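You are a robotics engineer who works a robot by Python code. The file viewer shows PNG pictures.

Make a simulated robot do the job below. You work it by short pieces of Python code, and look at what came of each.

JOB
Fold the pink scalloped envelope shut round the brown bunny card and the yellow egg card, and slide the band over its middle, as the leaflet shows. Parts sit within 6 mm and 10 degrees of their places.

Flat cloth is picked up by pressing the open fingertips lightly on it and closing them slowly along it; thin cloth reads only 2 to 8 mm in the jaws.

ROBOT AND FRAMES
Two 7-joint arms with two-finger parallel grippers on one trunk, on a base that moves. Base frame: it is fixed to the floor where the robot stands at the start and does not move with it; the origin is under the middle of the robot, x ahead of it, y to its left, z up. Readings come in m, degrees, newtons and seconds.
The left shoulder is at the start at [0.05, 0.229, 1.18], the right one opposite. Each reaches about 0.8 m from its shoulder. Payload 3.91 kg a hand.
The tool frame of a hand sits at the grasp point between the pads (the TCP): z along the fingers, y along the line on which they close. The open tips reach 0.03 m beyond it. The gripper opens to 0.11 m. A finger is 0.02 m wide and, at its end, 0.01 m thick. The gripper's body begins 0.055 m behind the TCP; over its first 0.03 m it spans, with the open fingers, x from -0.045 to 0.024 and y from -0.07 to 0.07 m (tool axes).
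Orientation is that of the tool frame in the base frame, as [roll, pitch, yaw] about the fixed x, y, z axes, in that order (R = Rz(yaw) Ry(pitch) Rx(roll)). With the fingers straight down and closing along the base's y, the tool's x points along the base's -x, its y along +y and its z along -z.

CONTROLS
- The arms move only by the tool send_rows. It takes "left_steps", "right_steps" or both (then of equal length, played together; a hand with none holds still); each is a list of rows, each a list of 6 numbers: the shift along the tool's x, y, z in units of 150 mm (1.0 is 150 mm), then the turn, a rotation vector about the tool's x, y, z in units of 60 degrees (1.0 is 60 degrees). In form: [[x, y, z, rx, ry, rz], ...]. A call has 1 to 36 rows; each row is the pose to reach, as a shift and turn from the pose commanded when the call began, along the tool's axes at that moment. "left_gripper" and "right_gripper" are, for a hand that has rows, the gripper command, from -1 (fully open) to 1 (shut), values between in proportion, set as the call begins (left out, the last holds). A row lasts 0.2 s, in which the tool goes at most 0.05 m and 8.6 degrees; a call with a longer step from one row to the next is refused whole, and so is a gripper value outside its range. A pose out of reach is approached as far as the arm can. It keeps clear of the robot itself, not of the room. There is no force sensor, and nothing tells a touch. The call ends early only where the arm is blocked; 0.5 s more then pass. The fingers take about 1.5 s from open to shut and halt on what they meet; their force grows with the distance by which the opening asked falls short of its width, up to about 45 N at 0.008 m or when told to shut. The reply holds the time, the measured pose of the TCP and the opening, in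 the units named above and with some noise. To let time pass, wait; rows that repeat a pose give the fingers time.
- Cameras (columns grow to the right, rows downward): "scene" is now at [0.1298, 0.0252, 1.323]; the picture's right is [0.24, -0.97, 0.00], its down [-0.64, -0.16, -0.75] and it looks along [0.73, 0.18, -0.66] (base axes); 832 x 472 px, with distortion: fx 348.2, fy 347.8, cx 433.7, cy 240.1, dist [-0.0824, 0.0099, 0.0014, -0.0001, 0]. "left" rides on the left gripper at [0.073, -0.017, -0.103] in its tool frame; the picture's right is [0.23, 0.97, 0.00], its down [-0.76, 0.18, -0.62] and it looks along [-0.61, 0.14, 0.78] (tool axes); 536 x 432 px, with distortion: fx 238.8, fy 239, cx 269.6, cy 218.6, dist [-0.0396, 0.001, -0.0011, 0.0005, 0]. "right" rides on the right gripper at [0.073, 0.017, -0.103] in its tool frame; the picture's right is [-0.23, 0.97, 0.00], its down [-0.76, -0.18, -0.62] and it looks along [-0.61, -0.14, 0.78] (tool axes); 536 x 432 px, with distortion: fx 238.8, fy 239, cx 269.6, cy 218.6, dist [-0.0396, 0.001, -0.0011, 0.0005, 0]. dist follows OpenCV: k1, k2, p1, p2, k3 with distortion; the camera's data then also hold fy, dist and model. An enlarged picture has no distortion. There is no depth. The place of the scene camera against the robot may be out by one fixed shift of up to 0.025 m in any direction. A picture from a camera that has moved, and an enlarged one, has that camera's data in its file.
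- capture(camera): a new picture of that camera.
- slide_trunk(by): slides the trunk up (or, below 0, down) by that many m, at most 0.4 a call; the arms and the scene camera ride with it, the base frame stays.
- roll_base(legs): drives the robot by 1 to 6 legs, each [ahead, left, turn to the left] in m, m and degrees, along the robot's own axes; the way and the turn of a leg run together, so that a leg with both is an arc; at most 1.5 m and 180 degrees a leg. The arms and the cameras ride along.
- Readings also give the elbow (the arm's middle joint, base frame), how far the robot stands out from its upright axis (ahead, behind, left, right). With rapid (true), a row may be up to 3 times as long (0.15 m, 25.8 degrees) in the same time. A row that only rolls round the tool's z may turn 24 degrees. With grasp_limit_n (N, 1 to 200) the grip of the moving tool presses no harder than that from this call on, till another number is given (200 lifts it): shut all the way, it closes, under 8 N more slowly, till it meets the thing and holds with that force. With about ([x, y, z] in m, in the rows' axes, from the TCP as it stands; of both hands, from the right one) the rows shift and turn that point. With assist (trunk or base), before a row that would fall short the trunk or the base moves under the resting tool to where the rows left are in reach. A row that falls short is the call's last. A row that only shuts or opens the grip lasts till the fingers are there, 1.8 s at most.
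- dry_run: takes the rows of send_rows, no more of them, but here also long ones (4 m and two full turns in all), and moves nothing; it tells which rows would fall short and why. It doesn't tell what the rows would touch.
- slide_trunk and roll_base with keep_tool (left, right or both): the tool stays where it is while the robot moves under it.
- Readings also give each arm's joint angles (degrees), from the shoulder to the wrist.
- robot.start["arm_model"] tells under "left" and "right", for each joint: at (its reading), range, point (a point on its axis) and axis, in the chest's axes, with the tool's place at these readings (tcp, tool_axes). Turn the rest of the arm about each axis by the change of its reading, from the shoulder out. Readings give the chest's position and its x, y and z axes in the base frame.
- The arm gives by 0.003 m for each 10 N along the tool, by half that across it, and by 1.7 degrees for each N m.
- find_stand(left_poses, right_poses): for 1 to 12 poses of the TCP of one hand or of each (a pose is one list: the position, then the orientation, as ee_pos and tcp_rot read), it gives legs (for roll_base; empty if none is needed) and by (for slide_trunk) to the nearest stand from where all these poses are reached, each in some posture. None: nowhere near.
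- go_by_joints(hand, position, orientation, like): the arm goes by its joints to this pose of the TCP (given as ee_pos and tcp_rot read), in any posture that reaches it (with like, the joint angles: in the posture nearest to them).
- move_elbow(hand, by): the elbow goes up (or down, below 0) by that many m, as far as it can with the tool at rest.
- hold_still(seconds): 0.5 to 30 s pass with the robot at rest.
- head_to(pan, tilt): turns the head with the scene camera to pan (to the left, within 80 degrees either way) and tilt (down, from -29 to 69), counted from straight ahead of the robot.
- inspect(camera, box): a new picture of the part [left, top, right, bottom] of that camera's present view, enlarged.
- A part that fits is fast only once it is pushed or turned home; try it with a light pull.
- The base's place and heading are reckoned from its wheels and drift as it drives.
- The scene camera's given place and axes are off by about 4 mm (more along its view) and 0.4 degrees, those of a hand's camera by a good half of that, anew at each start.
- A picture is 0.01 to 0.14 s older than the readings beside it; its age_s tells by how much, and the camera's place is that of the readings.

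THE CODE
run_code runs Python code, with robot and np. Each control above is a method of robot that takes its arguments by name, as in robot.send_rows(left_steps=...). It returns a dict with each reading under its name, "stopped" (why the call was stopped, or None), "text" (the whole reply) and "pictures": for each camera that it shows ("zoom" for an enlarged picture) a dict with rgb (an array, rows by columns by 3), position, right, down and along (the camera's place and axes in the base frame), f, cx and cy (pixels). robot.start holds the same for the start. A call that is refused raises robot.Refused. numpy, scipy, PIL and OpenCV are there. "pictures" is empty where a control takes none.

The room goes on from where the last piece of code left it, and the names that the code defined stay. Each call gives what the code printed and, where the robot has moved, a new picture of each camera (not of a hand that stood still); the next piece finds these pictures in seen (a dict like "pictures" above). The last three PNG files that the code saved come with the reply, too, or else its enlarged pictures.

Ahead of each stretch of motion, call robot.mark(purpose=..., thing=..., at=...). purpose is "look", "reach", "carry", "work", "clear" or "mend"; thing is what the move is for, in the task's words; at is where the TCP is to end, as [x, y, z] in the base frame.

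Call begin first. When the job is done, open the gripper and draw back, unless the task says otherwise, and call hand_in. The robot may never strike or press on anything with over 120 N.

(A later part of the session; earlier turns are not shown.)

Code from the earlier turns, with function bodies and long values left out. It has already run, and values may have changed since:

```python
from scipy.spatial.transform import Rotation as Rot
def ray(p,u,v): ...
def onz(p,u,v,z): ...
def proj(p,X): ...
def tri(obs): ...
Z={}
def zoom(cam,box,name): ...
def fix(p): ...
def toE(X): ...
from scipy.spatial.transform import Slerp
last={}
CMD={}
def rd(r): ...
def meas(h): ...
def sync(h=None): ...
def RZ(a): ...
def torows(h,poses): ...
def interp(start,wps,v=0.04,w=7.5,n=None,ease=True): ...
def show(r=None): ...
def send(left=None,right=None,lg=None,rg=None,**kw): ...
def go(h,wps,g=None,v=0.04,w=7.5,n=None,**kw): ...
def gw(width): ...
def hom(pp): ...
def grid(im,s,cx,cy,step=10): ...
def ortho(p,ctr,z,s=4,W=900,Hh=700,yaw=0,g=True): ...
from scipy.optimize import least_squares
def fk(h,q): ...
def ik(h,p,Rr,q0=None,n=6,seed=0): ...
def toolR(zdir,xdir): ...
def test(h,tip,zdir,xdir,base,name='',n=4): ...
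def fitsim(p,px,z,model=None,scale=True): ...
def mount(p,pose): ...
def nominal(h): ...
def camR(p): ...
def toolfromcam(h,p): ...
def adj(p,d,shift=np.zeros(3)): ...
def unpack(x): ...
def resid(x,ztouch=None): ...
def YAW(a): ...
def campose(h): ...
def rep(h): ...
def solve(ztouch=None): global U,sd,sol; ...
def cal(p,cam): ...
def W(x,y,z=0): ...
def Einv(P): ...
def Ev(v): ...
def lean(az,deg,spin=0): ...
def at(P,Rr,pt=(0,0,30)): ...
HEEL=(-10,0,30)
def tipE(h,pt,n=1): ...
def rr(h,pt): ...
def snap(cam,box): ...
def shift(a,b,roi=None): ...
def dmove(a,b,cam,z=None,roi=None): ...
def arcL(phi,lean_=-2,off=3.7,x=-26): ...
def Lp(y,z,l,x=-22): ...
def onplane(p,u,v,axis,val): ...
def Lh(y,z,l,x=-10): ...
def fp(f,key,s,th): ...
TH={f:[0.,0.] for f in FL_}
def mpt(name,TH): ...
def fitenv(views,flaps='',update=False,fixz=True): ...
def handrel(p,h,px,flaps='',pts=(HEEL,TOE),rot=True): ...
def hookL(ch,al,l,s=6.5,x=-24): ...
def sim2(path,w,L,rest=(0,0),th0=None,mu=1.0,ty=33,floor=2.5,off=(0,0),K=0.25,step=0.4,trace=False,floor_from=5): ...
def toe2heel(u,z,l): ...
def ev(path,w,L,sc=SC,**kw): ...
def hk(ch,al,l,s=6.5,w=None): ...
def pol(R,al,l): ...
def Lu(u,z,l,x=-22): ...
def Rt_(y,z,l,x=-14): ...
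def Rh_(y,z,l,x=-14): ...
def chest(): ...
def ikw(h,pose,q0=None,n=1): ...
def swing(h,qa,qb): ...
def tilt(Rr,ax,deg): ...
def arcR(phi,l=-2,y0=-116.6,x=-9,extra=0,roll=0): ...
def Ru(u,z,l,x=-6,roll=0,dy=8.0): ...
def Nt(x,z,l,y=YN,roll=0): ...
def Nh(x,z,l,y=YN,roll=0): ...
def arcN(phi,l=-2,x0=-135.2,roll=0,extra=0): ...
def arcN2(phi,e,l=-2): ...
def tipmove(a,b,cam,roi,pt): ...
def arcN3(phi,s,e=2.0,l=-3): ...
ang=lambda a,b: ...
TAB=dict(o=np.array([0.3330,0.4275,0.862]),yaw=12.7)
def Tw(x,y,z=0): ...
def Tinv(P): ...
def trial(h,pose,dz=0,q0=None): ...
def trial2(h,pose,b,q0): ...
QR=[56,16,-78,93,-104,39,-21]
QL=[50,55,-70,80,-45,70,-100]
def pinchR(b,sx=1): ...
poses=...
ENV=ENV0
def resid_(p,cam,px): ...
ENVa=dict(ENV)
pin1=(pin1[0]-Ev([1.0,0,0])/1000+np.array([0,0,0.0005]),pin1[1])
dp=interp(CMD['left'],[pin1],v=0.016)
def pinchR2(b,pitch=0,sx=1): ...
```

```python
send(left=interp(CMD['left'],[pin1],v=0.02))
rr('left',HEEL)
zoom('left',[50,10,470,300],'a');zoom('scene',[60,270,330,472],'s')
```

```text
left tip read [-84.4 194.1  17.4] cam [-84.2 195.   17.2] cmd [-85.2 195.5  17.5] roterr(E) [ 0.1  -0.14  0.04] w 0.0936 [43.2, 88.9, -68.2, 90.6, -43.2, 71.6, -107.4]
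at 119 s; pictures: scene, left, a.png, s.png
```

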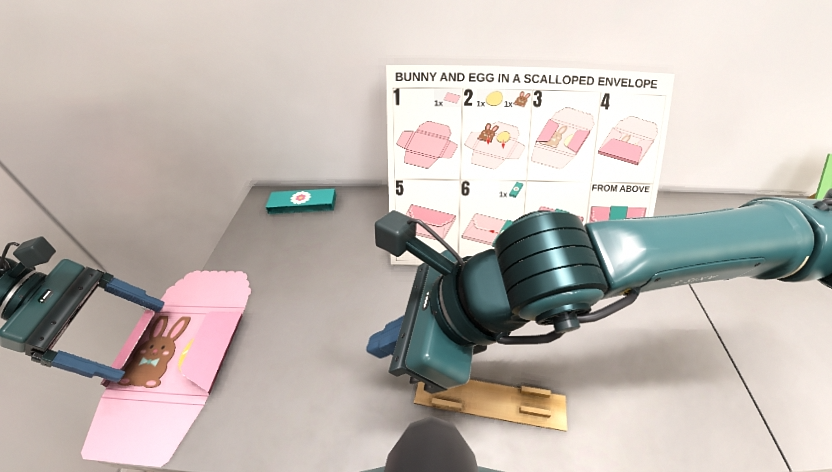

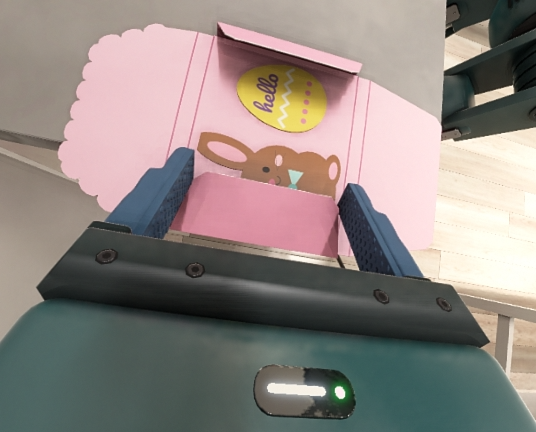

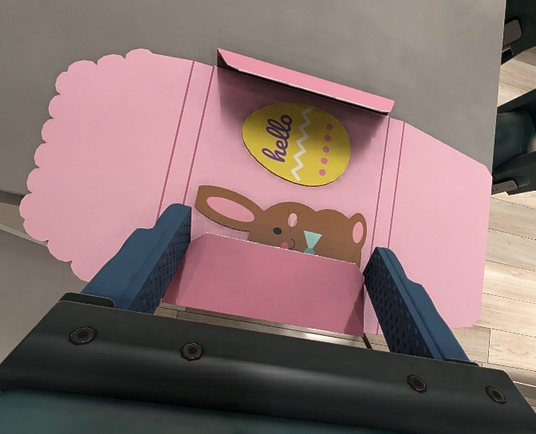

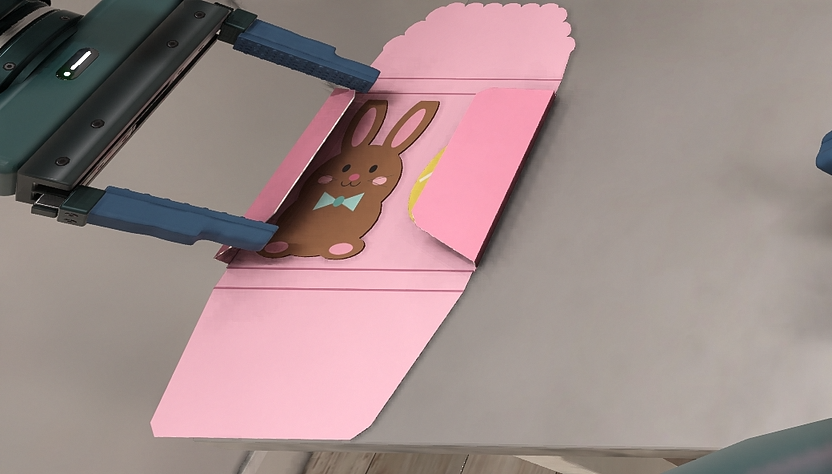

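```python
ENV.update(o=Tw(145,-31),yaw=TAB['yaw'])
pxs={'NL':(229,268.5),'No+':(213,288),'No-':(463,291),'NR':(471,271),'N0+':(151,423),'N1+':(154,437),'N1-':(351,439),'N0-':(371,427),'Fo-':(562,79.5),'Ro-':(476,265),'Ro+':(555,90),'R0-':(421,229),'R1-':(413,216),'R1+':(473,95),'R0+':(486,87.5)}
pxl={'FR':(214,68),'Fo-':(194,62),'No-':(404,123),'NR':(388,119),'N0-':(485,166),'N1-':(492,176),'N1+':(481,314),'N0+':(472,327),'R0+':(233,71),'R1-':(383,115),'Ro+':(219,48)}
x=fitenv([(Z['s'],'scene',pxs),(Z['a'],'left',pxl)],'R',update=True)
resid_(Z['a'],'left',pxl); resid_(Z['s'],'scene',pxs)
print(Tinv(ENV['o']), ENV['yaw']-TAB['yaw'])
q=cal(Z['a'],'left')
for uv in [(0,191),(22,194),(505,10),(492,160)]: print(np.round(Tinv(onz(q,*uv,0.8613)),1))
zoom('scene',[240,170,360,230],'b')
```

```text
shift [-2.48  0.78 -0.05] cams [ 1.  -0.8  0.5 -1.   0.8  0.5] rms 3.2 {'R': array([65.6, 80.7])} sd [0.8 0.9]
left FR [ 59.2 -73.9   0. ] [ 2.  -0.7  0. ]
left Fo- [ 72.4 -73.3   0. ] [ 1.2 -1.5  0. ]
left No- [-70.9 -73.1   0. ] [ 1.1 -0.4  0. ]
left NR [-59.2 -73.9   0. ] [1.4 0.8 0. ]
left N0- [-136.6  -57.3    0. ] [ 1.4 -0.6  0. ]
left N1- [-142.3  -50.9    0. ] [ 0.9 -0.8  0. ]
left N1+ [-142.3   50.9    0. ] [ 1.9 -2.3  0. ]
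left N0+ [-136.6   57.3    0. ] [2.2 1.1 0. ]
left R0+ [ 46.  -48.7  29.6] [-1.7 -0.5 -0. ]
left R1- [-39.4 -44.2  32.6] [-0.2 -1.3 -0. ]
left Ro+ [ 57.7 -78.4   9.8] [ 0.7 -1.1  0. ]
scene NL [-59.2  73.9   0. ] [-1.4 -1.   0. ]
scene No+ [-70.9  73.1   0. ] [-0.6  1.3  0. ]
scene No- [-70.9 -73.1   0. ] [-0.6  0.8  0. ]
scene NR [-59.2 -73.9   0. ] [-1.2  2.3  0. ]
scene N0+ [-136.6   57.3    0. ] [-0.6  0.6 -0. ]
scene N1+ [-142.3   50.9    0. ] [-0.8  0.6  0. ]
scene N1- [-142.3  -50.9    0. ] [-0.6  0.9  0. ]
scene N0- [-136.6  -57.3    0. ] [-1.1  0.   0. ]
scene Fo- [ 72.4 -73.3   0. ] [-0.4  0.1  0. ]
scene Ro- [-57.7 -78.4   9.8] [-2.6 -1.   0. ]
scene Ro+ [ 57.7 -78.4   9.8] [-0.4  0.3  0. ]
scene R0- [-46.  -48.7  29.6] [-1.5 -2.4  0. ]
scene R1- [-39.4 -44.2  32.6] [-1.9 -0.5 -0. ]
scene R1+ [ 39.4 -44.2  32.6] [-0.5  3.6 -0. ]
scene R0+ [ 46.  -48.7  29.6] [ 0.5  4.5 -0. ]
[142.5207 -30.2173   0.    ] -0.05373605079014254
[298.7   0.3  -0.7]
[288.1  -0.4  -0.7]
[  -1.  -223.    -0.7]
[  1.3 -94.6  -0.7]
at 119 s; pictures: b.png
```

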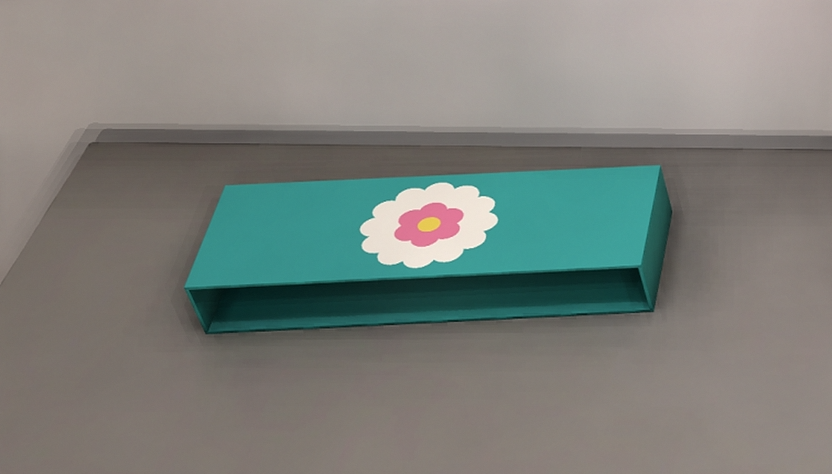

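```python
TH['R']=[74,70]
bpx={(-1,1,1):(184,288),(-1,-1,1):(640,266),(1,1,1):(226,185),(1,-1,1):(661,165),(-1,1,0):(206,334),(-1,-1,0):(655,311),(1,-1,0):(672,211)}
def fitband(views,x0,fixdim=None):
    def f(x):
        d=x[3:6] if fixdim is None else fixdim; out=[]
        for p,cam,px in views:
            q=cal(p,cam)
            X=np.array([Tw(*(RZ(x[2]).apply([k[0]*d[0]/2,k[1]*d[1]/2,k[2]*d[2]-0.7])+[x[0],x[1],0])) for k in px]); dist=np.linalg.norm(X-q['position'],axis=1)[:,None]
            out.append(((proj(q,X)-np.array(list(px.values())))*dist/q['f']/0.0004).ravel())
        return np.concatenate(out)
    s=least_squares(f,np.array(x0 if fixdim is None else x0[:3],float)); print(np.round(s.x,2),'rms',np.sqrt(np.mean(s.fun**2))); return s.x
BD=fitband([(Z['b'],'scene',bpx)],[455,-125,4,45,126,17.6])
q=cal(Z['b'],'scene')
for uv in [(90,144),(831,150),(0,285)]: print(np.round(Tinv(onz(q,*uv,0.8613)),1))
def Tv(v): return RZ(TAB['yaw']).apply(np.array(v,float))
def atT(P,Rr,pt=(0,0,30)): return (Tw(*P)-Rr.apply(np.array(pt)/1000.),Rr)
def bandR(yaw,le,side,sx):
    # closing along the band's 45 mm; le: top leans toward the robot (about the long axis); side: top leans to the left (about the closing axis)
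    R0=toolR([0,0,-1],[0,sx,0]); return RZ(TAB['yaw']+yaw)*Rot.from_euler('y',-le,degrees=True)*Rot.from_euler('x',-side,degrees=True)*R0
for sx in (1,-1):
  for le in (0,10,15):
    for side in (0,25,45):
        P=atT((BD[0],BD[1],5),bandR(BD[2],le,side,sx))
        print(sx,le,side,trial2('left',P,(-196,-391,0.6,0),last['left_joint angles']),'|',trial2('left',P,(-196,-391,0.6,-0.1),last['left_joint angles']),'|',trial2('left',P,(-196,-391,10,-0.1),last['left_joint angles']))
```

```text
[ 454.2  -127.85    5.04   46.17  125.87   17.21] rms 0.405203657599847
[513.4  -0.7  -0.7]
[ 513.1 -231.6   -0.7]
[446.2  -0.   -0.7]
1 0 0  107   24 -146   90 -110   34 -171 e183 el [129 -40 386] |  119   25 -146   97 -104   38 -171 e205 el [108 -37 343] |   91   -3 -108    7  -71   86   96 e25 el [ 124 -143  221]
1 0 25  103   34 -146   87 -118    6 -171 e184 el [107   9 362] |  116   36 -146   97 -111   14 -171 e206 el [ 87  16 316] |   91    3 -127    7  -27   85   85 e28 el [118 -98 211]
1 0 45   76   17 -146    3 -163  -84 -109 e24 el [136 -74 230] |   84   18 -146    2 -163  -93 -104 e21 el [145 -71 171] |   85    9 -101    7  -34   87   80 e38 el [110 -70 191]
1 10 0  106   25 -146   88 -115   32 -171 e139 el [128 -36 384] |  119   26 -146   96 -109   37 -171 e162 el [106 -32 341] |   91    5  -95   26   92  -79  -73 e0 el [118 -94 225]
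1 10 25   77   31  -86   41  -70   65   94 e0 el [117 -12 258] |   86   35  -84   48  -72   74  101 e0 el [114   4 202] |   87    8  -83   15  -71   79   86 e0 el [113 -76 207]
1 10 45   74   20  -87    7  -41   78   65 e2 el [136 -66 237] |   81   34  -81   34  -51   77   82 e0 el [115  -1 181] |   84   10  -97    7  -36   82   73 e16 el [109 -67 188]
1 15 0   78   30  -88   56   75  -68  -56 e0 el [123 -20 265] |   93   32  -97   60   87  -74  -55 e0 el [123 -11 233] |   91   12  -95   41   88  -74  -65 e0 el [107 -55 226]
1 15 25   77   36  -90   50  -69   57   96 e0 el [105   9 263] |   84   39  -82   56  -76   68  104 e0 el [101  23 196] |   88   18  -90   35  -67   69   93 e0 el [ 94 -25 208]
1 15 45   69   30  -73   28  -54   70   70 e0 el [111 -17 226] |   79   38  -78   42  -53   71   82 e0 el [100  19 175] |   84   10  -95    7  -36   80   68 e5 el [109 -66 186]
-1 0 0   81    8  -87   13  -92   81  -81 e0 el [ 157 -130  270] |   91   15  -94   25  -85   89  -75 e0 el [155 -96 225] |   90   -3  -84    7  -95   88  -83 e25 el [ 124 -143  221]
-1 0 25   77   14  -65    7  -87   82  -96 e6 el [150 -98 261] |   87   21  -82   19  -72   88  -87 e0 el [147 -66 207] |   87    4  -68    7  -86   88  -91 e28 el [118 -98 211]
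-1 0 45   72   19  -57    7  -74   85 -105 e23 el [138 -70 241] |   82   20  -56    7  -77   93  -99 e8 el [146 -67 189] |   82    9  -52    7  -82   90  -97 e38 el [110 -70 191]
-1 10 0   81   26  -91   48  -96   71  -62 e0 el [134 -40 273] |   92   28  -95   52  -90   79  -61 e0 el [133 -30 229] |   90    5  -91   26  -91   80  -73 e0 el [118 -94 221]
-1 10 25   73   31  -75   41  -79   68  -84 e0 el [115 -14 243] |   82   34  -76   48  -78   76  -77 e0 el [114   3 190] |   87    8  -79   15  -75   80  -92 e0 el [113 -76 206]
-1 10 45   72   20  -59    7  -69   80 -113 e2 el [136 -67 237] |   78   33  -71   33  -60   79  -95 e0 el [114  -3 170] |   82    9  -53    7  -79   85 -105 e16 el [109 -67 188]
-1 15 0   80   30  -91   56 -101   67  -56 e0 el [124 -20 271] |   92   32  -94   60  -95   75  -55 e0 el [123 -10 226] |   90   12  -92   41  -93   75  -65 e0 el [107 -55 222]
-1 15 25   69   35  -72   50  -84   64  -81 e0 el [100   5 233] |   79   38  -71   56  -84   73  -75 e0 el [101  20 177] |   83   18  -76   35  -80   73  -84 e0 el [ 94 -27 191]
-1 15 45   67   30  -66   27  -60   71 -109 e0 el [110 -19 221] |   76   37  -69   42  -60   73  -95 e0 el [100  17 163] |   81   10  -55    7  -77   82 -109 e5 el [109 -66 186]
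at 119 s; pictures: none, as the robot has not moved
```

```python
RG=bandR(BD[2],12,0,-1)
pre=(atT((BD[0]+1.5,BD[1],9),RG)[0]-RG.apply([0,0,0.045]),RG)
for yw in (-90,90):
    Rs=RZ(yw-BD[2])*RG
    print(yw,trial('left',atT((142.5,-190,9),Rs),q0=[81,28,-91,52,-98,69,-59]))
robot.mark(purpose='clear',thing='pink scalloped envelope',at=[float(v) for v in CMD['left'][0]+[0,0,0.04]])
send(left=[CMD['left']],lg=gw(0.106))
up=(CMD['left'][0]+np.array([0,0,0.04]),CMD['left'][1])
robot.mark(purpose='reach',thing='band',at=[float(v) for v in pre[0]])
ps=interp(CMD['left'],[up,pre],v=0.042,w=7.5); print(len(ps))
send(left=ps[:3])
send(left=ps[3:],lg=gw(0.060))
rep('left')
zoom('left',[130,120,430,330],'a');zoom('scene',[220,140,380,240],'b')
```

```text
-90 (array([  69.,   65.,  -87.,  127., -101.,   72., -118.]), np.float64(0.0), array([-10., 111., 267.]))
90 (array([  89.,   45., -109.,  126., -104.,   86.,   82.]), np.float64(0.0), array([ 82.,  46., 309.]))
10
left cam-derived [0.789  0.3978 0.9434] err mm [-1.8 -0.4 -1. ] rot err [-0.03  0.15  0.04] | reading [0.7903, 0.3972, 0.945] 0.0756 [78.5, 30.7, -77.4, 58.7, -108.3, 80.4, -58.1]
at 123 s; pictures: scene, left, a.png, b.png
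```

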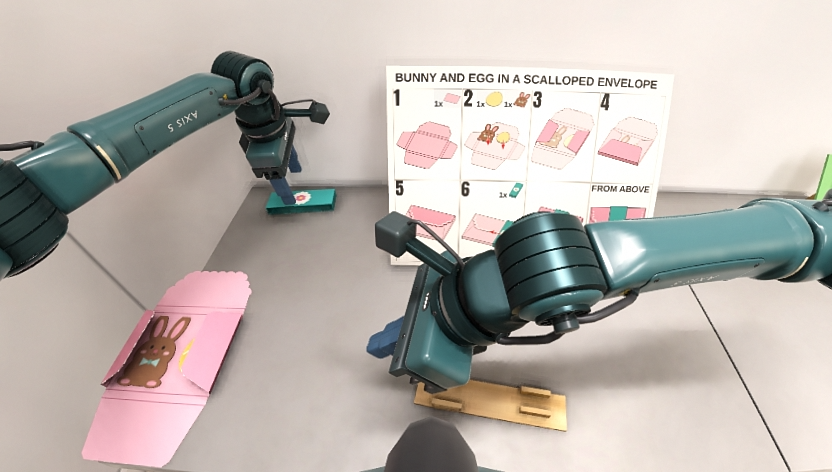

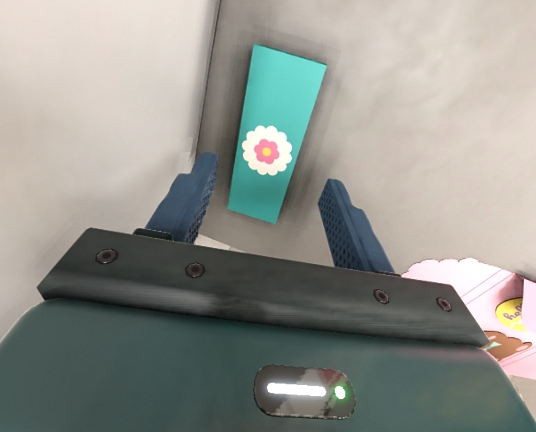

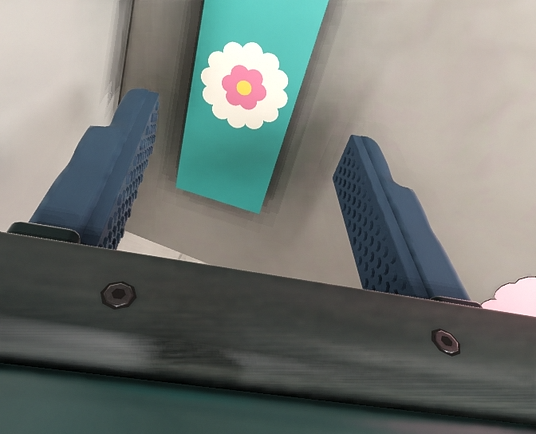

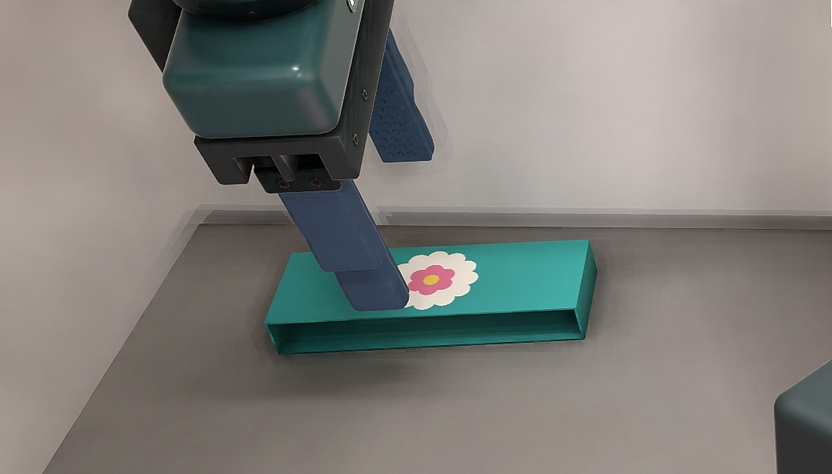

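```python
p=zoom('left',[170,30,400,240],'a'); print(p['rgb'].shape)
r=rd(robot.capture(camera='left')); print(last['left_grip_width'],last['t'])
```

```text
(434, 536, 3)
0.0756 122.6
at 123 s; pictures: a.png
```

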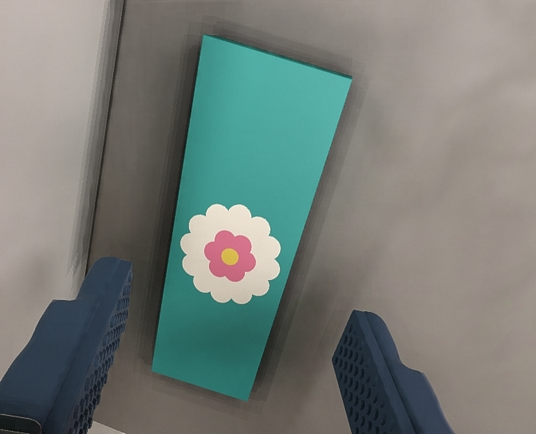

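```python
hpx={(1,-1,1):(203,36),(-1,-1,1):(351.5,79),(-1,1,1):(248,401),(1,1,1):(152,372)}
q=cal(Z['a'],'left')
for k,uv in hpx.items(): print(k,np.round(Tinv(onz(q,*uv,0.862+0.0167)),1))
print('flower',np.round(Tinv(onz(q,229.5,256,0.862+0.0167)),1))
b2=fitband([(Z['a'],'left',hpx)],BD,fixdim=[46,126,17.4])
for uv in [(123,0),(92,258),(93,424),(126,433)]: print(np.round(Tinv(onz(q,*uv,0.8613)),1))
t,Rt=toolfromcam('left',Z['a']); print('tip by cam',np.round(Tinv(t+Rt.apply([0,0,.03])),1),'cmd',np.round(Tinv(CMD['left'][0]+CMD['left'][1].apply([0,0,.03])),1))
print(r['text'][:600])
```

```text
(1, -1, 1) [ 483.8 -190.3   16.7]
(-1, -1, 1) [ 438.8 -194.6   16.7]
(-1, 1, 1) [427.9 -70.6  16.7]
(1, 1, 1) [472.8 -66.1  16.7]
flower [ 456.2 -130.6   16.7]
[ 455.78 -129.97    5.07] rms 1.5162552510408682
[ 515.9 -189.9   -0.7]
[514.1 -99.2  -0.7]
[500.3  -2.4  -0.7]
[481.2  -5.1  -0.7]
tip by cam [ 444.5 -128.6   52.1] cmd [ 446.4 -128.7   53. ]
taken
at 123 s; pictures: none, as the robot has not moved
```

```python
G0=atT((459.3,-130.3,8.5),RG); G1=atT((459.5,-130.3,7.5),RG)
robot.mark(purpose='reach',thing='band',at=[float(v) for v in G1[0]])
mid=(G0[0]-RG.apply([0,0,0.02]),RG)
send(left=interp(CMD['left'],[mid,G0],v=0.016),lg=gw(0.056),grasp_limit_n=10)
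print(last['left_grip_width']); zoom('left',[130,20,430,280],'a0')
send(left=[G0,G1,G1,G1],lg=gw(0.036),grasp_limit_n=10)
rep('left')
zoom('left',[130,20,430,280],'a');zoom('scene',[240,160,360,230],'b')
```

```text
0.0575
left cam-derived [0.8039 0.3961 0.9114] err mm [-0.  -3.4 12.5] rot err [-0.36  0.41 -0.11] | reading [0.8042, 0.3986, 0.9116] 0.0372 [76.3, 25.8, -77.8, 48.7, -108.1, 76.1, -62.9]
at 128 s; pictures: scene, left, a0.png, a.png, b.png
```

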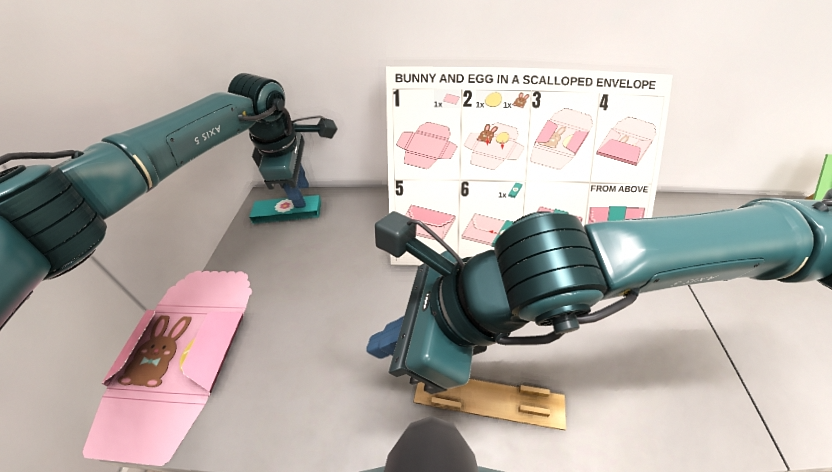

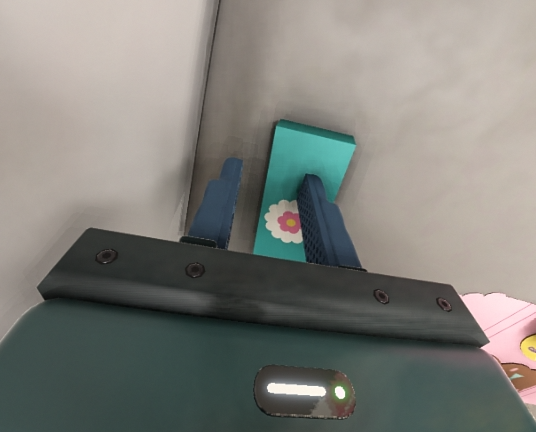

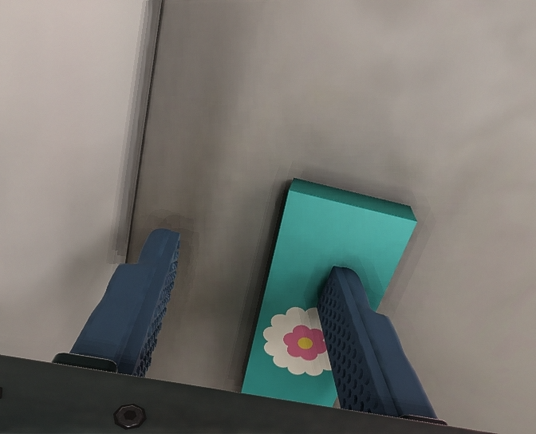

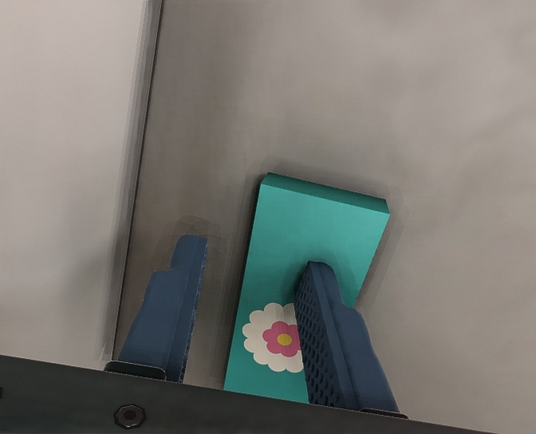

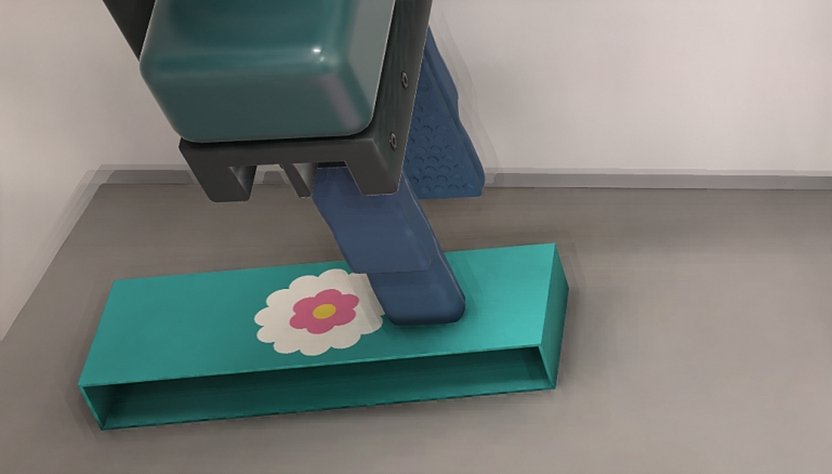

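```python
bpx={(-1,1,1):(79,385),(-1,-1,1):(540,345),(1,1,1):(114,280),(1,-1,1):(555,242),(-1,1,0):(102,430),(-1,-1,0):(555,388),(1,-1,0):(569,288)}
BD2=fitband([(Z['b'],'scene',bpx)],BD)
q=cal(Z['a'],'left')
for uv in [(261,182),(388,214),(284,339)]: print(np.round(Tinv(onz(q,*uv,0.862+0.0167)),1))
for uv in [(268,173),(385,200)]: print('bottom',np.round(Tinv(onz(q,*uv,0.8613)),1))
print('tri',Tinv(tri([(q,284,339),(cal(Z['b'],'scene'),324,311)])[0]))
t,Rt=toolfromcam('left',Z['a']); print('tip by cam',np.round(Tinv(t+Rt.apply([0,0,.03])),1),'cmd',np.round(Tinv(CMD['left'][0]+CMD['left'][1].apply([0,0,.03])),1))
q=cal(Z['a0'],'left'); print('a0 flower',np.round(Tinv(onz(q,305,343,0.862+0.0167)),1))
print(last['chest position'],last['robot x, y, heading'],last['stopped'])
```

```text
[ 432.1  -102.78    8.59   46.05  125.65   17.18] rms 0.48530085473656753
[ 466.8 -165.9   16.7]
[ 422.1 -171.7   16.7]
[ 435.3 -106.7   16.7]
bottom [ 466.7 -165.    -0.7]
bottom [ 421.5 -171.7   -0.7]
tri [ 434.6897 -102.4291   13.4951]
tip by cam [ 458.5 -133.7   20. ] cmd [ 459.5 -130.3    7.5]
a0 flower [ 425.7 -105.4   16.7]
[0.2266, 0.0003, 1.1826] [0.2273, -0.0, 13.3] None
at 128 s; pictures: none, as the robot has not moved
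```

```python
RG=bandR(8.5,6,0,-1)
G0=atT((436.5,-104,6.0),RG)
print(trial('left',G0))
robot.mark(purpose='mend',thing='band',at=[float(v) for v in G0[0]])
send(left=[atT((459,-131,24),CMD['left'][1]),atT((456,-128,33),CMD['left'][1])])
pre=(G0[0]-RG.apply([0,0,0.026]),RG)
send(left=interp(CMD['left'],[pre],v=0.014),lg=gw(0.066))
rep('left')
zoom('left',[170,50,400,260],'a');zoom('scene',[240,160,360,230],'b')
```

```text
(array([ 81.,  28., -92.,  47., -94.,  75., -62.]), np.float64(0.0), array([128., -32., 277.]))
left cam-derived [0.7778 0.4197 0.9246] err mm [ 1.6 -0.1  0.9] rot err [ 0.1 -0.2 -0.3] | reading [0.777, 0.4213, 0.9247] 0.0654 [77.6, 29.9, -77.4, 51.6, -105.3, 82.8, -61.4]
at 130 s; pictures: scene, left, a.png, b.png
```

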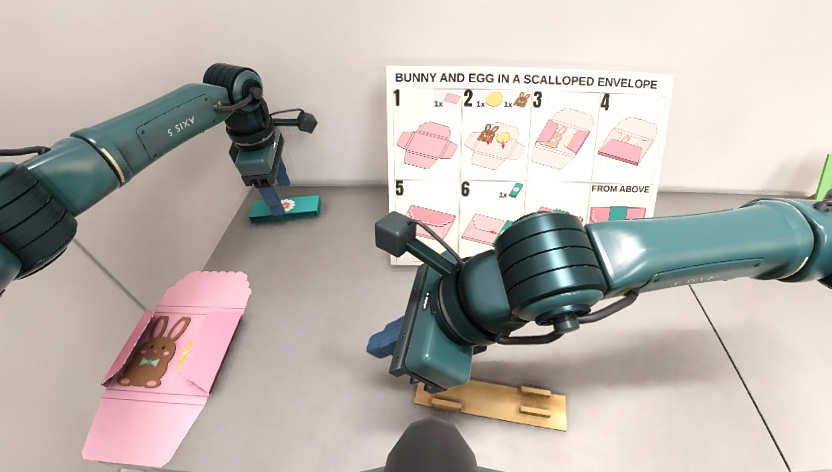

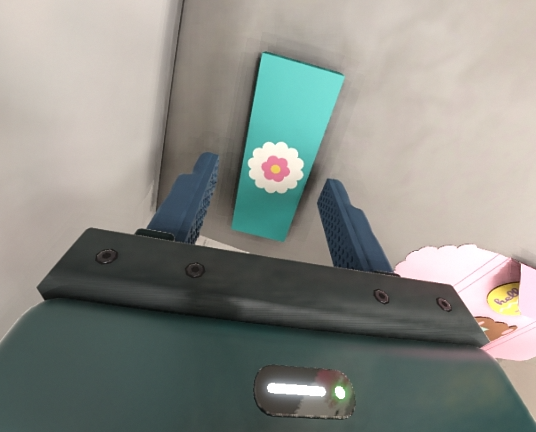

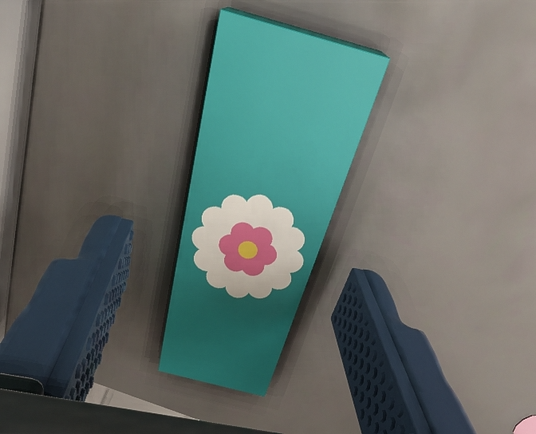

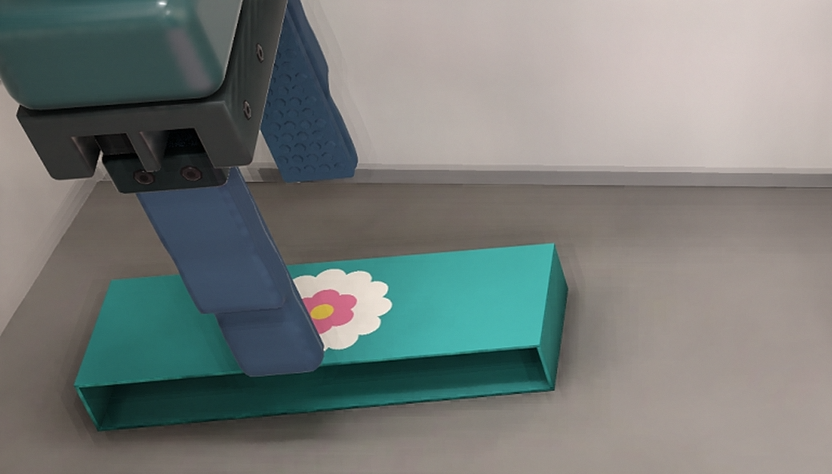

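```python
q=cal(Z['a'],'left')
hpx={(1,-1,1):(220,12),(-1,-1,1):(389.5,58),(-1,1,1):(265,397),(1,1,1):(159.5,371)}
for k,uv in hpx.items(): print(k,np.round(Tinv(onz(q,*uv,0.862+0.0167)),1))
print('flower',np.round(Tinv(onz(q,248,250,0.862+0.0167)),1))
b2=fitband([(Z['a'],'left',hpx)],BD2,fixdim=[46,126,17.4])
t,Rt=toolfromcam('left',Z['a']); tc=Tinv(t+Rt.apply([0,0,.03])); cm=Tinv(CMD['left'][0]+CMD['left'][1].apply([0,0,.03])); print('tip by cam',np.round(tc,1),'cmd',np.round(cm,1))
print('band in cmd frame',b2[:2]-tc[:2]+cm[:2])
```

```text
(1, -1, 1) [ 465.7 -164.1   16.7]
(-1, -1, 1) [ 420.6 -171.2   16.7]
(-1, 1, 1) [402.4 -46.9  16.7]
(1, 1, 1) [447.3 -40.7  16.7]
flower [ 434.1 -105.7   16.7]
[ 433.93 -105.51    8.43] rms 0.9563246559614546
tip by cam [ 435.4 -104.9   32.8] cmd [ 433.8 -104.4   31.9]
band in cmd frame [ 432.3327 -105.0356]
at 130 s; pictures: none, as the robot has not moved
```

```python
G0=atT((434.2,-105.2,5.5),RG)
robot.mark(purpose='reach',thing='band',at=[float(v) for v in G0[0]])
r=send(left=interp(CMD['left'],[G0],v=0.014))
e=(meas('left')[0]-CMD['left'][0])*1000; print(np.round(e,1))
zoom('left',[170,50,400,260],'a0')
if e[2]<2.5:
    r=send(left=[CMD['left']],lg=gw(0.036),grasp_limit_n=10); print(last['left_grip_width'])
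zoom('left',[170,50,400,260],'a');zoom('scene',[240,160,360,230],'b')
```

```text
[ 0.6  1.4 -0.8]
0.0451
at 133 s; pictures: scene, left, a0.png, a.png, b.png
```

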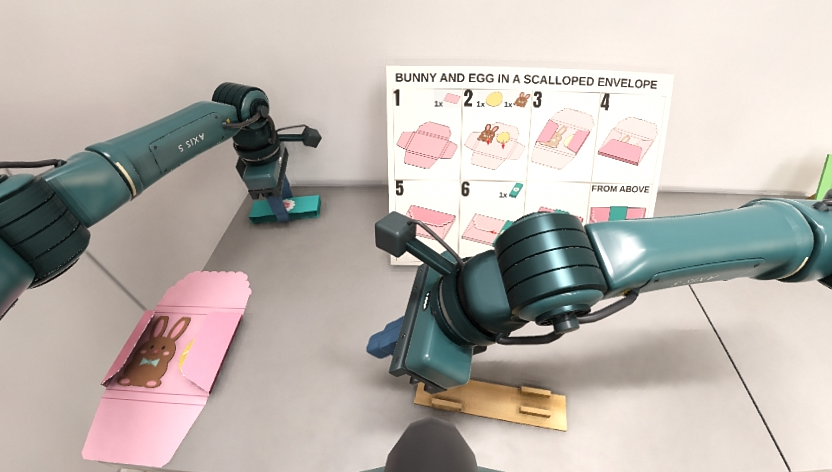

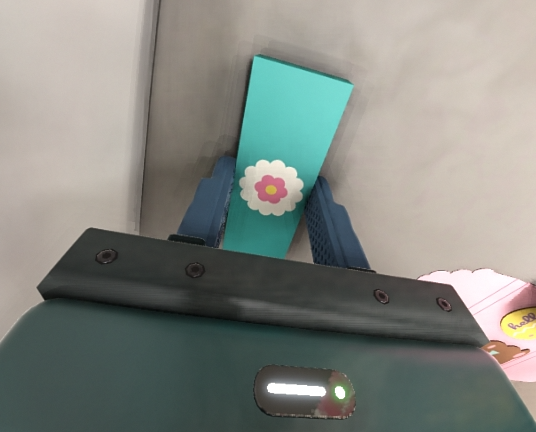

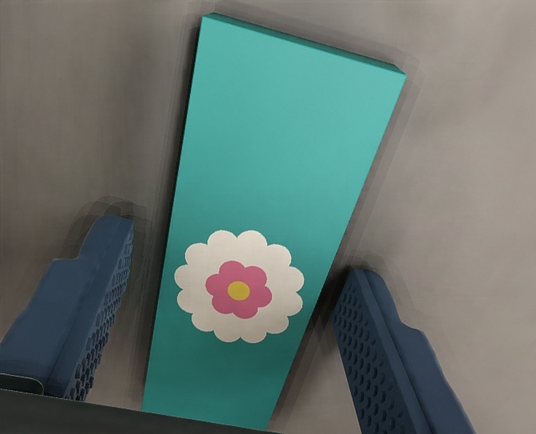

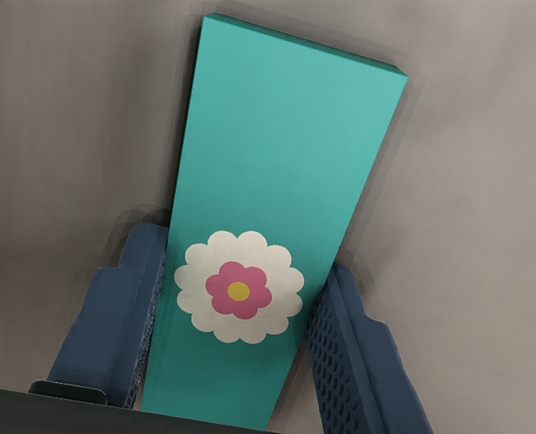

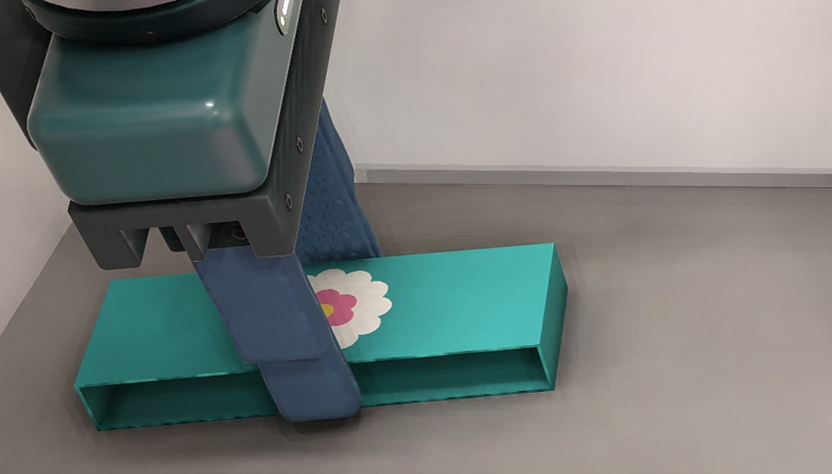

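```python
RS=RZ(90-8.45)*RG
S0=atT((143,-189,5.5),RS)
robot.mark(purpose='carry',thing='band',at=[float(v) for v in S0[0]])
sl=Slerp([0,1],Rot.concatenate([RG,RS]))
wps=[atT((428,-107,24),sl(0.03)),atT((380,-135,40),sl(0.22)),atT((260,-180,42),sl(0.62)),atT((160,-189,28),sl(0.96)),atT((144,-189,14),RS),S0]
ps=interp(CMD['left'],wps,v=0.03,w=7.5); print(len(ps))
d=robot.dry_run(left_steps=torows('left',ps)); print(d['text'][:300])
send(left=ps)
rep('left')
zoom('left',[170,50,400,260],'a');zoom('scene',[150,300,380,440],'b')
```

```text
13
every row is in reach
left cam-derived [0.5147 0.2706 0.8976] err mm [-0.  -0.9  0.3] rot err [-0.19  0.25  0.02] | reading [0.5145, 0.2699, 0.8975] 0.0451 [59.3, 50.8, -76.2, 126.5, -113.0, 98.4, 72.2]
at 136 s; pictures: scene, left, a.png, b.png
```

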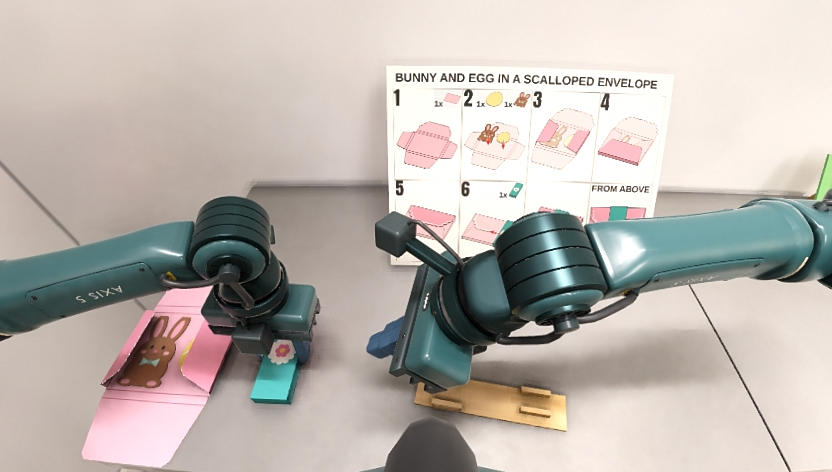

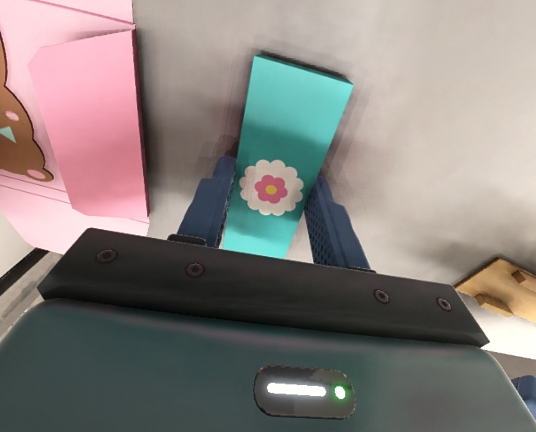

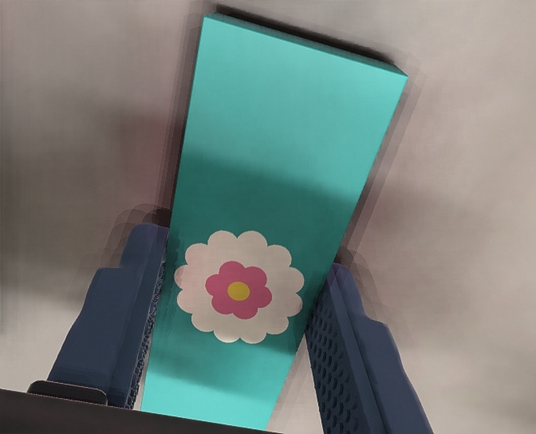

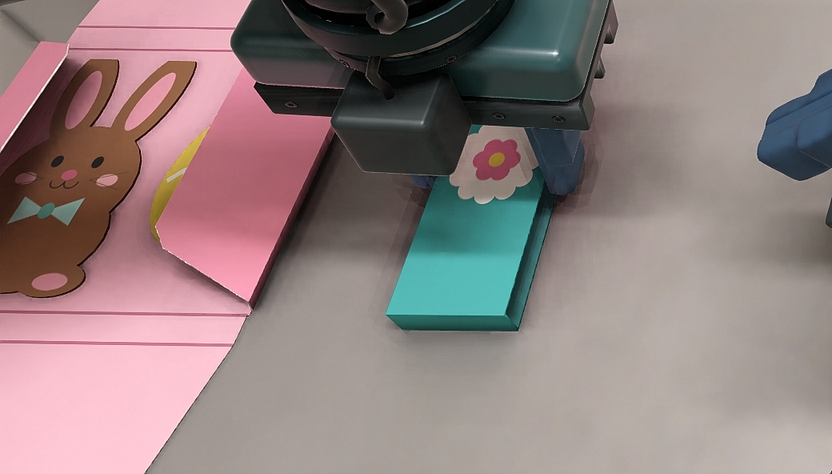

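```python
q=cal(Z['b'],'scene'); t,Rt=meas('left')
def intool(q,u,v,t,Rt,axis,val):
    o,d=ray(q,u,v); o=Rt.inv().apply(o-t)*1000; d=Rt.inv().apply(d); return o+d*(val-o[axis])/d[axis]
for uv in [(365,172),(450,176),(333,122),(435,126)]: print(np.round(intool(q,*uv,t,Rt,0,-45),1))
for uv in [(270,114),(583,130),(232,45)]: print('rail',np.round(intool(q,*uv,t,Rt,0,-20),1))
zoom('right',[0,0,330,432],'r')
print(robot.start['text'][:1500])
```

```text
[-45.  -16.6 -58.3]
[-45.   11.9 -58.7]
[-45.  -16.  -93.8]
[-45.   15.9 -94.9]
rail [-20.  -63.2 -46.8]
rail [-20.   48.8 -47.9]
rail [-20.  -58.6 -94.1]
t: 0.0
left_ee_pos: [0.312, 0.2761, 1.1647]
left_tcp_rot: [179.9, 0.1, -179.9]
left_grip_width: 0.1101
left_joint angles: [-13.3, 119.7, 39.3, 124.8, -53.1, 91.0, -131.0]
left_elbow: [0.1033, 0.4919, 1.335]
right_ee_pos: [0.3523, -0.0121, 1.0935]
right_tcp_rot: [-180.0, 0.0, 180.0]
right_grip_width: 0.11
right_joint angles: [97.7, 18.3, -78.3, 109.3, -78.3, 100.7, -87.1]
right_elbow: [0.3488, -0.3089, 1.2249]
trunk travel left (down, up): [-0.4, 0.103]
robot x, y, heading: [-0.0005, -0.0011, 0.1]
stands out: [0.411, 0.295, 0.565, 0.364]
chest position: [0.0003, -0.0005, 1.179]
chest axes: [[1.0, 0.0, 0.0], [0.0, 1.0, 0.0], [0.0, 0.0, 1.0]]
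head pan, tilt: [14.0, 41.5]
at 136 s; pictures: r.png
```

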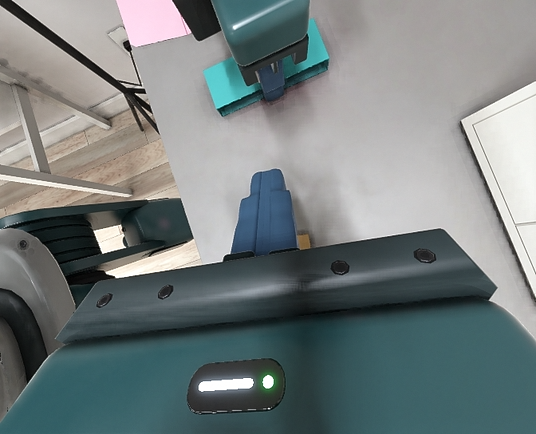

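```python
def fakecam(h,pose):
    p=dict(Z['c_'+h]); t,Rm=nominal(h); M=(pose[1]*Rm).as_matrix(); p['position']=pose[0]+pose[1].apply(t); p['right'],p['down'],p['along']=M.T; return p
fl=cal(fakecam('left',pin1),'left'); qr=cal(Z['r'],'right')
for a,b in [((452,133),(168,242))]:
    X,e=tri([(fl,*a),(qr,*b)]); print(np.round(Tinv(X)),X[2],e)
QLh=[10,75,-50,65,0,85,-40]
for dz in (0,-0.05,-0.08):
    stand=(-196,-391,0.6,dz); print(dz)
    for nm,P,bs in [('nearlo',(-115,40,-50),(20,)),('pinchN',(-20,42,7),(20,)),('farlo',(115,42,-50),(25,32)),('pinchF',(25,42,7),(25,)),('out',(25,147,7),(25,32))]:
        for b in bs:
            print('  ',nm,b,trial2('left',at(P,pinchR2(b)),stand,QLh))
    for nm,P,Rr in [('hold',(34,-8,0),lean(90,55)),('holdN',(-30,-25,13),lean(90,55)),('band',(0,-182,8),lean(90,50)),('band2',(0,-10,18),lean(90,50))]:
        print('   R',nm,trial2('right',at(P,Rr,HEEL),stand,QR))
```

```text
[-245. -277. -268.] 0.594125497864634 [0.03363378429411324, 0.03363378429411332]
0
   nearlo 20   -7   74  -57   64    9   94  -65 e0 el [-154  133  218]
   pinchN 20    1   76  -48   67    5   89  -48 e0 el [-136  136  231]
   farlo 25   36   43  -59   14   -7  102  -38 e0 el [ -3  41 133]
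   farlo 32   24   52  -50   37   -3   85  -38 e0 el [-57  76 140]
   pinchF 25    4   72  -44   65    4   83  -43 e0 el [-129  130  213]
   out 25   30   58  -61   16    0  114  -37 e2 el [-54  94 169]
   out 32   12   64  -42   34    0  101  -36 e0 el [-104  114  181]
   R hold   60  -17  -89   59 -102   30  -20 e0 el [ 106 -502  175]
   R holdN   56  -12  -90   78 -125   35    3 e0 el [ 105 -530  155]
   R band   55   14  -84  103 -120   44   -4 e0 el [ 110 -673  146]
   R band2   63  -18  -91   68 -113   37   -3 e0 el [ 113 -501  190]
-0.05
   nearlo 20   -4   85  -65   76   16   92  -68 e0 el [-146  146  225]
   pinchN 20    4   86  -54   77   12   87  -49 e0 el [-137  147  233]
   farlo 25   29   58  -54   43   -4   88  -33 e0 el [-55  95 119]
   farlo 32   18   61  -45   54   -1   78  -35 e0 el [-87 106 122]
   pinchF 25    4   82  -47   75   11   81  -44 e0 el [-134  144  213]
   out 25   18   70  -46   39    0  105  -32 e0 el [-100  126  160]
   out 32    0   73  -31   50    3   95  -34 e0 el [-134  134  173]
   R hold   67  -16  -89   65 -102   32  -11 e0 el [ 124 -508  157]
   R holdN   65  -12  -90   83 -122   37   10 e0 el [ 127 -530  144]
   R band   63   14  -84  107 -116   45    2 e0 el [ 132 -674  135]
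   R band2   71  -17  -90   72 -109   39    1 e0 el [ 129 -503  177]
-0.08
   nearlo 20    0   91  -70   82   18   92  -68 e0 el [-145  149  226]
   pinchN 20    9   91  -59   82   15   86  -49 e0 el [-140  149  231]
   farlo 25   27   63  -51   52   -3   84  -31 e0 el [-70 109 107]
   farlo 32   16   66  -42   61    0   74  -33 e0 el [-100  118  111]
   pinchF 25    8   87  -51   80   15   80  -44 e0 el [-136  148  212]
   out 25   12   75  -39   46    0  102  -30 e0 el [-117  135  151]
   out 32   -3   80  -33   56   11   93  -35 e0 el [-138  143  177]
   R hold   72  -16  -89   68 -101   33   -8 e0 el [ 133 -510  148]
   R holdN   71  -12  -90   85 -119   38   13 e0 el [ 138 -529  142]
   R band   69   14  -85  109 -113   46    5 e0 el [ 143 -674  131]
   R band2   76  -17  -90   74 -106   39    4 e0 el [ 137 -503  172]
at 136 s; pictures: none, as the robot has not moved
```

```python
WO=0.066
def UF(P,b,pt,w=WO):
    """left hand level, yaw b; pt=(x, height over the pad of the upper finger, z) put at env point P"""
    return at(P,pinchR2(b),(pt[0],w*500+pt[1],pt[2]))
DZ=np.array([0,0,0.05])
LN0=UF((-117,88,-12),20,(10,10,30))
Lpre=(LN0[0]+DZ,LN0[1])
RH=lean(90,55)
Rpre=at((34,-8,24+50),RH,HEEL)
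sl=Slerp([0,1],Rot.concatenate([RS,LN0[1]]))
wl=[(S0[0]+[0,0,0.035],RS),(Tw(125,-140,115),sl(0.2)),(Tw(70,-10,125),sl(0.58)),(Tw(25,70,85),sl(0.85)),Lpre]
lp=interp(CMD['left'],wl,v=0.042,w=7.8)
rp=interp(CMD['right'],[Rpre],v=0.034,w=7)
rp=[CMD['right']]*(len(lp)-len(rp))+rp
print(len(lp))
for a,b in zip(lp,rp):
    c=[Tinv(a[0]+a[1].apply(np.array(p)/1000)) for p in [(0,43,30),(0,-43,30),(0,70,-55),(0,-70,-55)]]
    lo=min(c,key=lambda v:v[2]); print(np.round(Tinv(a[0])),np.round(lo),np.round(Tinv(b[0])),round(np.linalg.norm(a[0]-b[0])*1000))
d=robot.dry_run(left_steps=torows('left',lp),right_steps=torows('right',rp)); print(d['text'][:400])
```

```text
15
[ 143. -192.   58.] [ 143. -232.   24.] [ 108. -341.  114.] 163
[ 138. -178.   82.] [ 139. -220.   52.] [ 108. -341.  114.] 169
[ 131. -158.  100.] [ 131. -118.   65.] [ 108. -341.  114.] 186
[ 123. -136.  115.] [ 123. -102.   76.] [ 108. -341.  114.] 206
[ 112. -110.  117.] [112. -81.  74.] [ 108. -341.  114.] 232
[101. -83. 119.] [101. -60.  72.] [ 112. -324.  113.] 241
[ 90. -56. 121.] [ 91. -39.  72.] [ 120. -292.  112.] 238
[ 78. -29. 124.] [ 80. -19.  72.] [ 127. -261.  110.] 237
[ 66.  -4. 122.] [70.  0. 70.] [ 135. -229.  108.] 236
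[ 53.  19. 110.] [58. 17. 58.] [ 143. -198.  107.] 235
[40. 43. 99.] [46. 33. 47.] [ 150. -166.  105.] 236
[27. 66. 87.] [  8. 135.  35.] [ 158. -134.  103.] 239
[18. 75. 53.] [ -1. 137.  -8.] [ 165. -103.  102.] 236
[10. 80. 13.] [ -9. 135. -54.] [173. -71. 100.] 239
[ 6. 83. -5.] [-13. 134. -75.] [176. -57.  99.] 244
every row is in reach
at 136 s; pictures: scene
```

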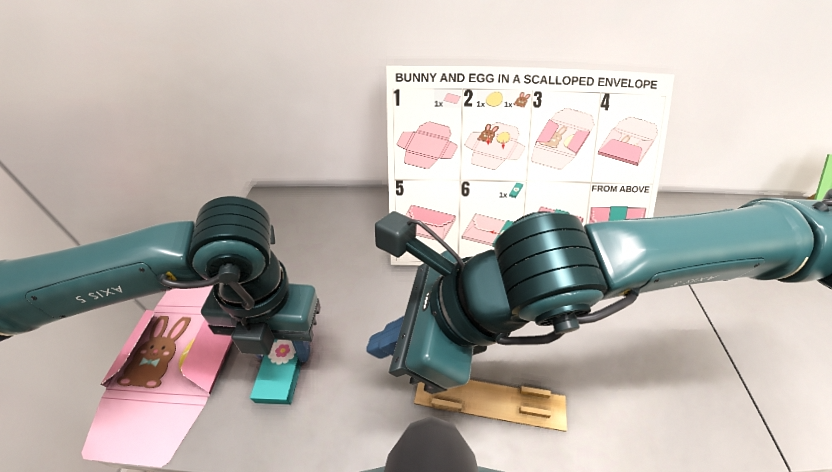

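```python
robot.mark(purpose='clear',thing='band',at=[float(v) for v in lp[0][0]])
send(left=[CMD['left']],lg=gw(WO),grasp_limit_n=30)
robot.mark(purpose='reach',thing='bottom flap of the envelope',at=[float(v) for v in LN0[0]])
send(left=lp,right=rp)
print(last['stopped'],last['left_joint angles'],last['right_joint angles'])
rr('left',(10,43,30)); rr('right',HEEL)
zoom('right',[130,40,430,300],'r');zoom('scene',[0,250,330,472],'s')
```

```text
None [47.5, 81.1, -128.2, 63.3, 25.6, 104.9, -72.8] [70.6, -15.8, -88.7, 68.8, -103.0, 34.9, -8.3]
left tip read [-114.    89.3   39.1] cam [-113.5   88.2   39.4] cmd [-117.   88.   38.] roterr(E) [-0.09 -0.35 -0.05] w 0.0658 [47.5, 81.1, -128.2, 63.3, 25.6, 104.9, -72.8]
right tip read [ 35.  -12.2  75.4] cam [ 34.1 -12.   74. ] cmd [34. -8. 74.] roterr(E) [-0.1  -0.06 -0.13] w 0.0 [70.6, -15.8, -88.7, 68.8, -103.0, 34.9, -8.3]
at 140 s; pictures: scene, right, left, r.png, s.png
```

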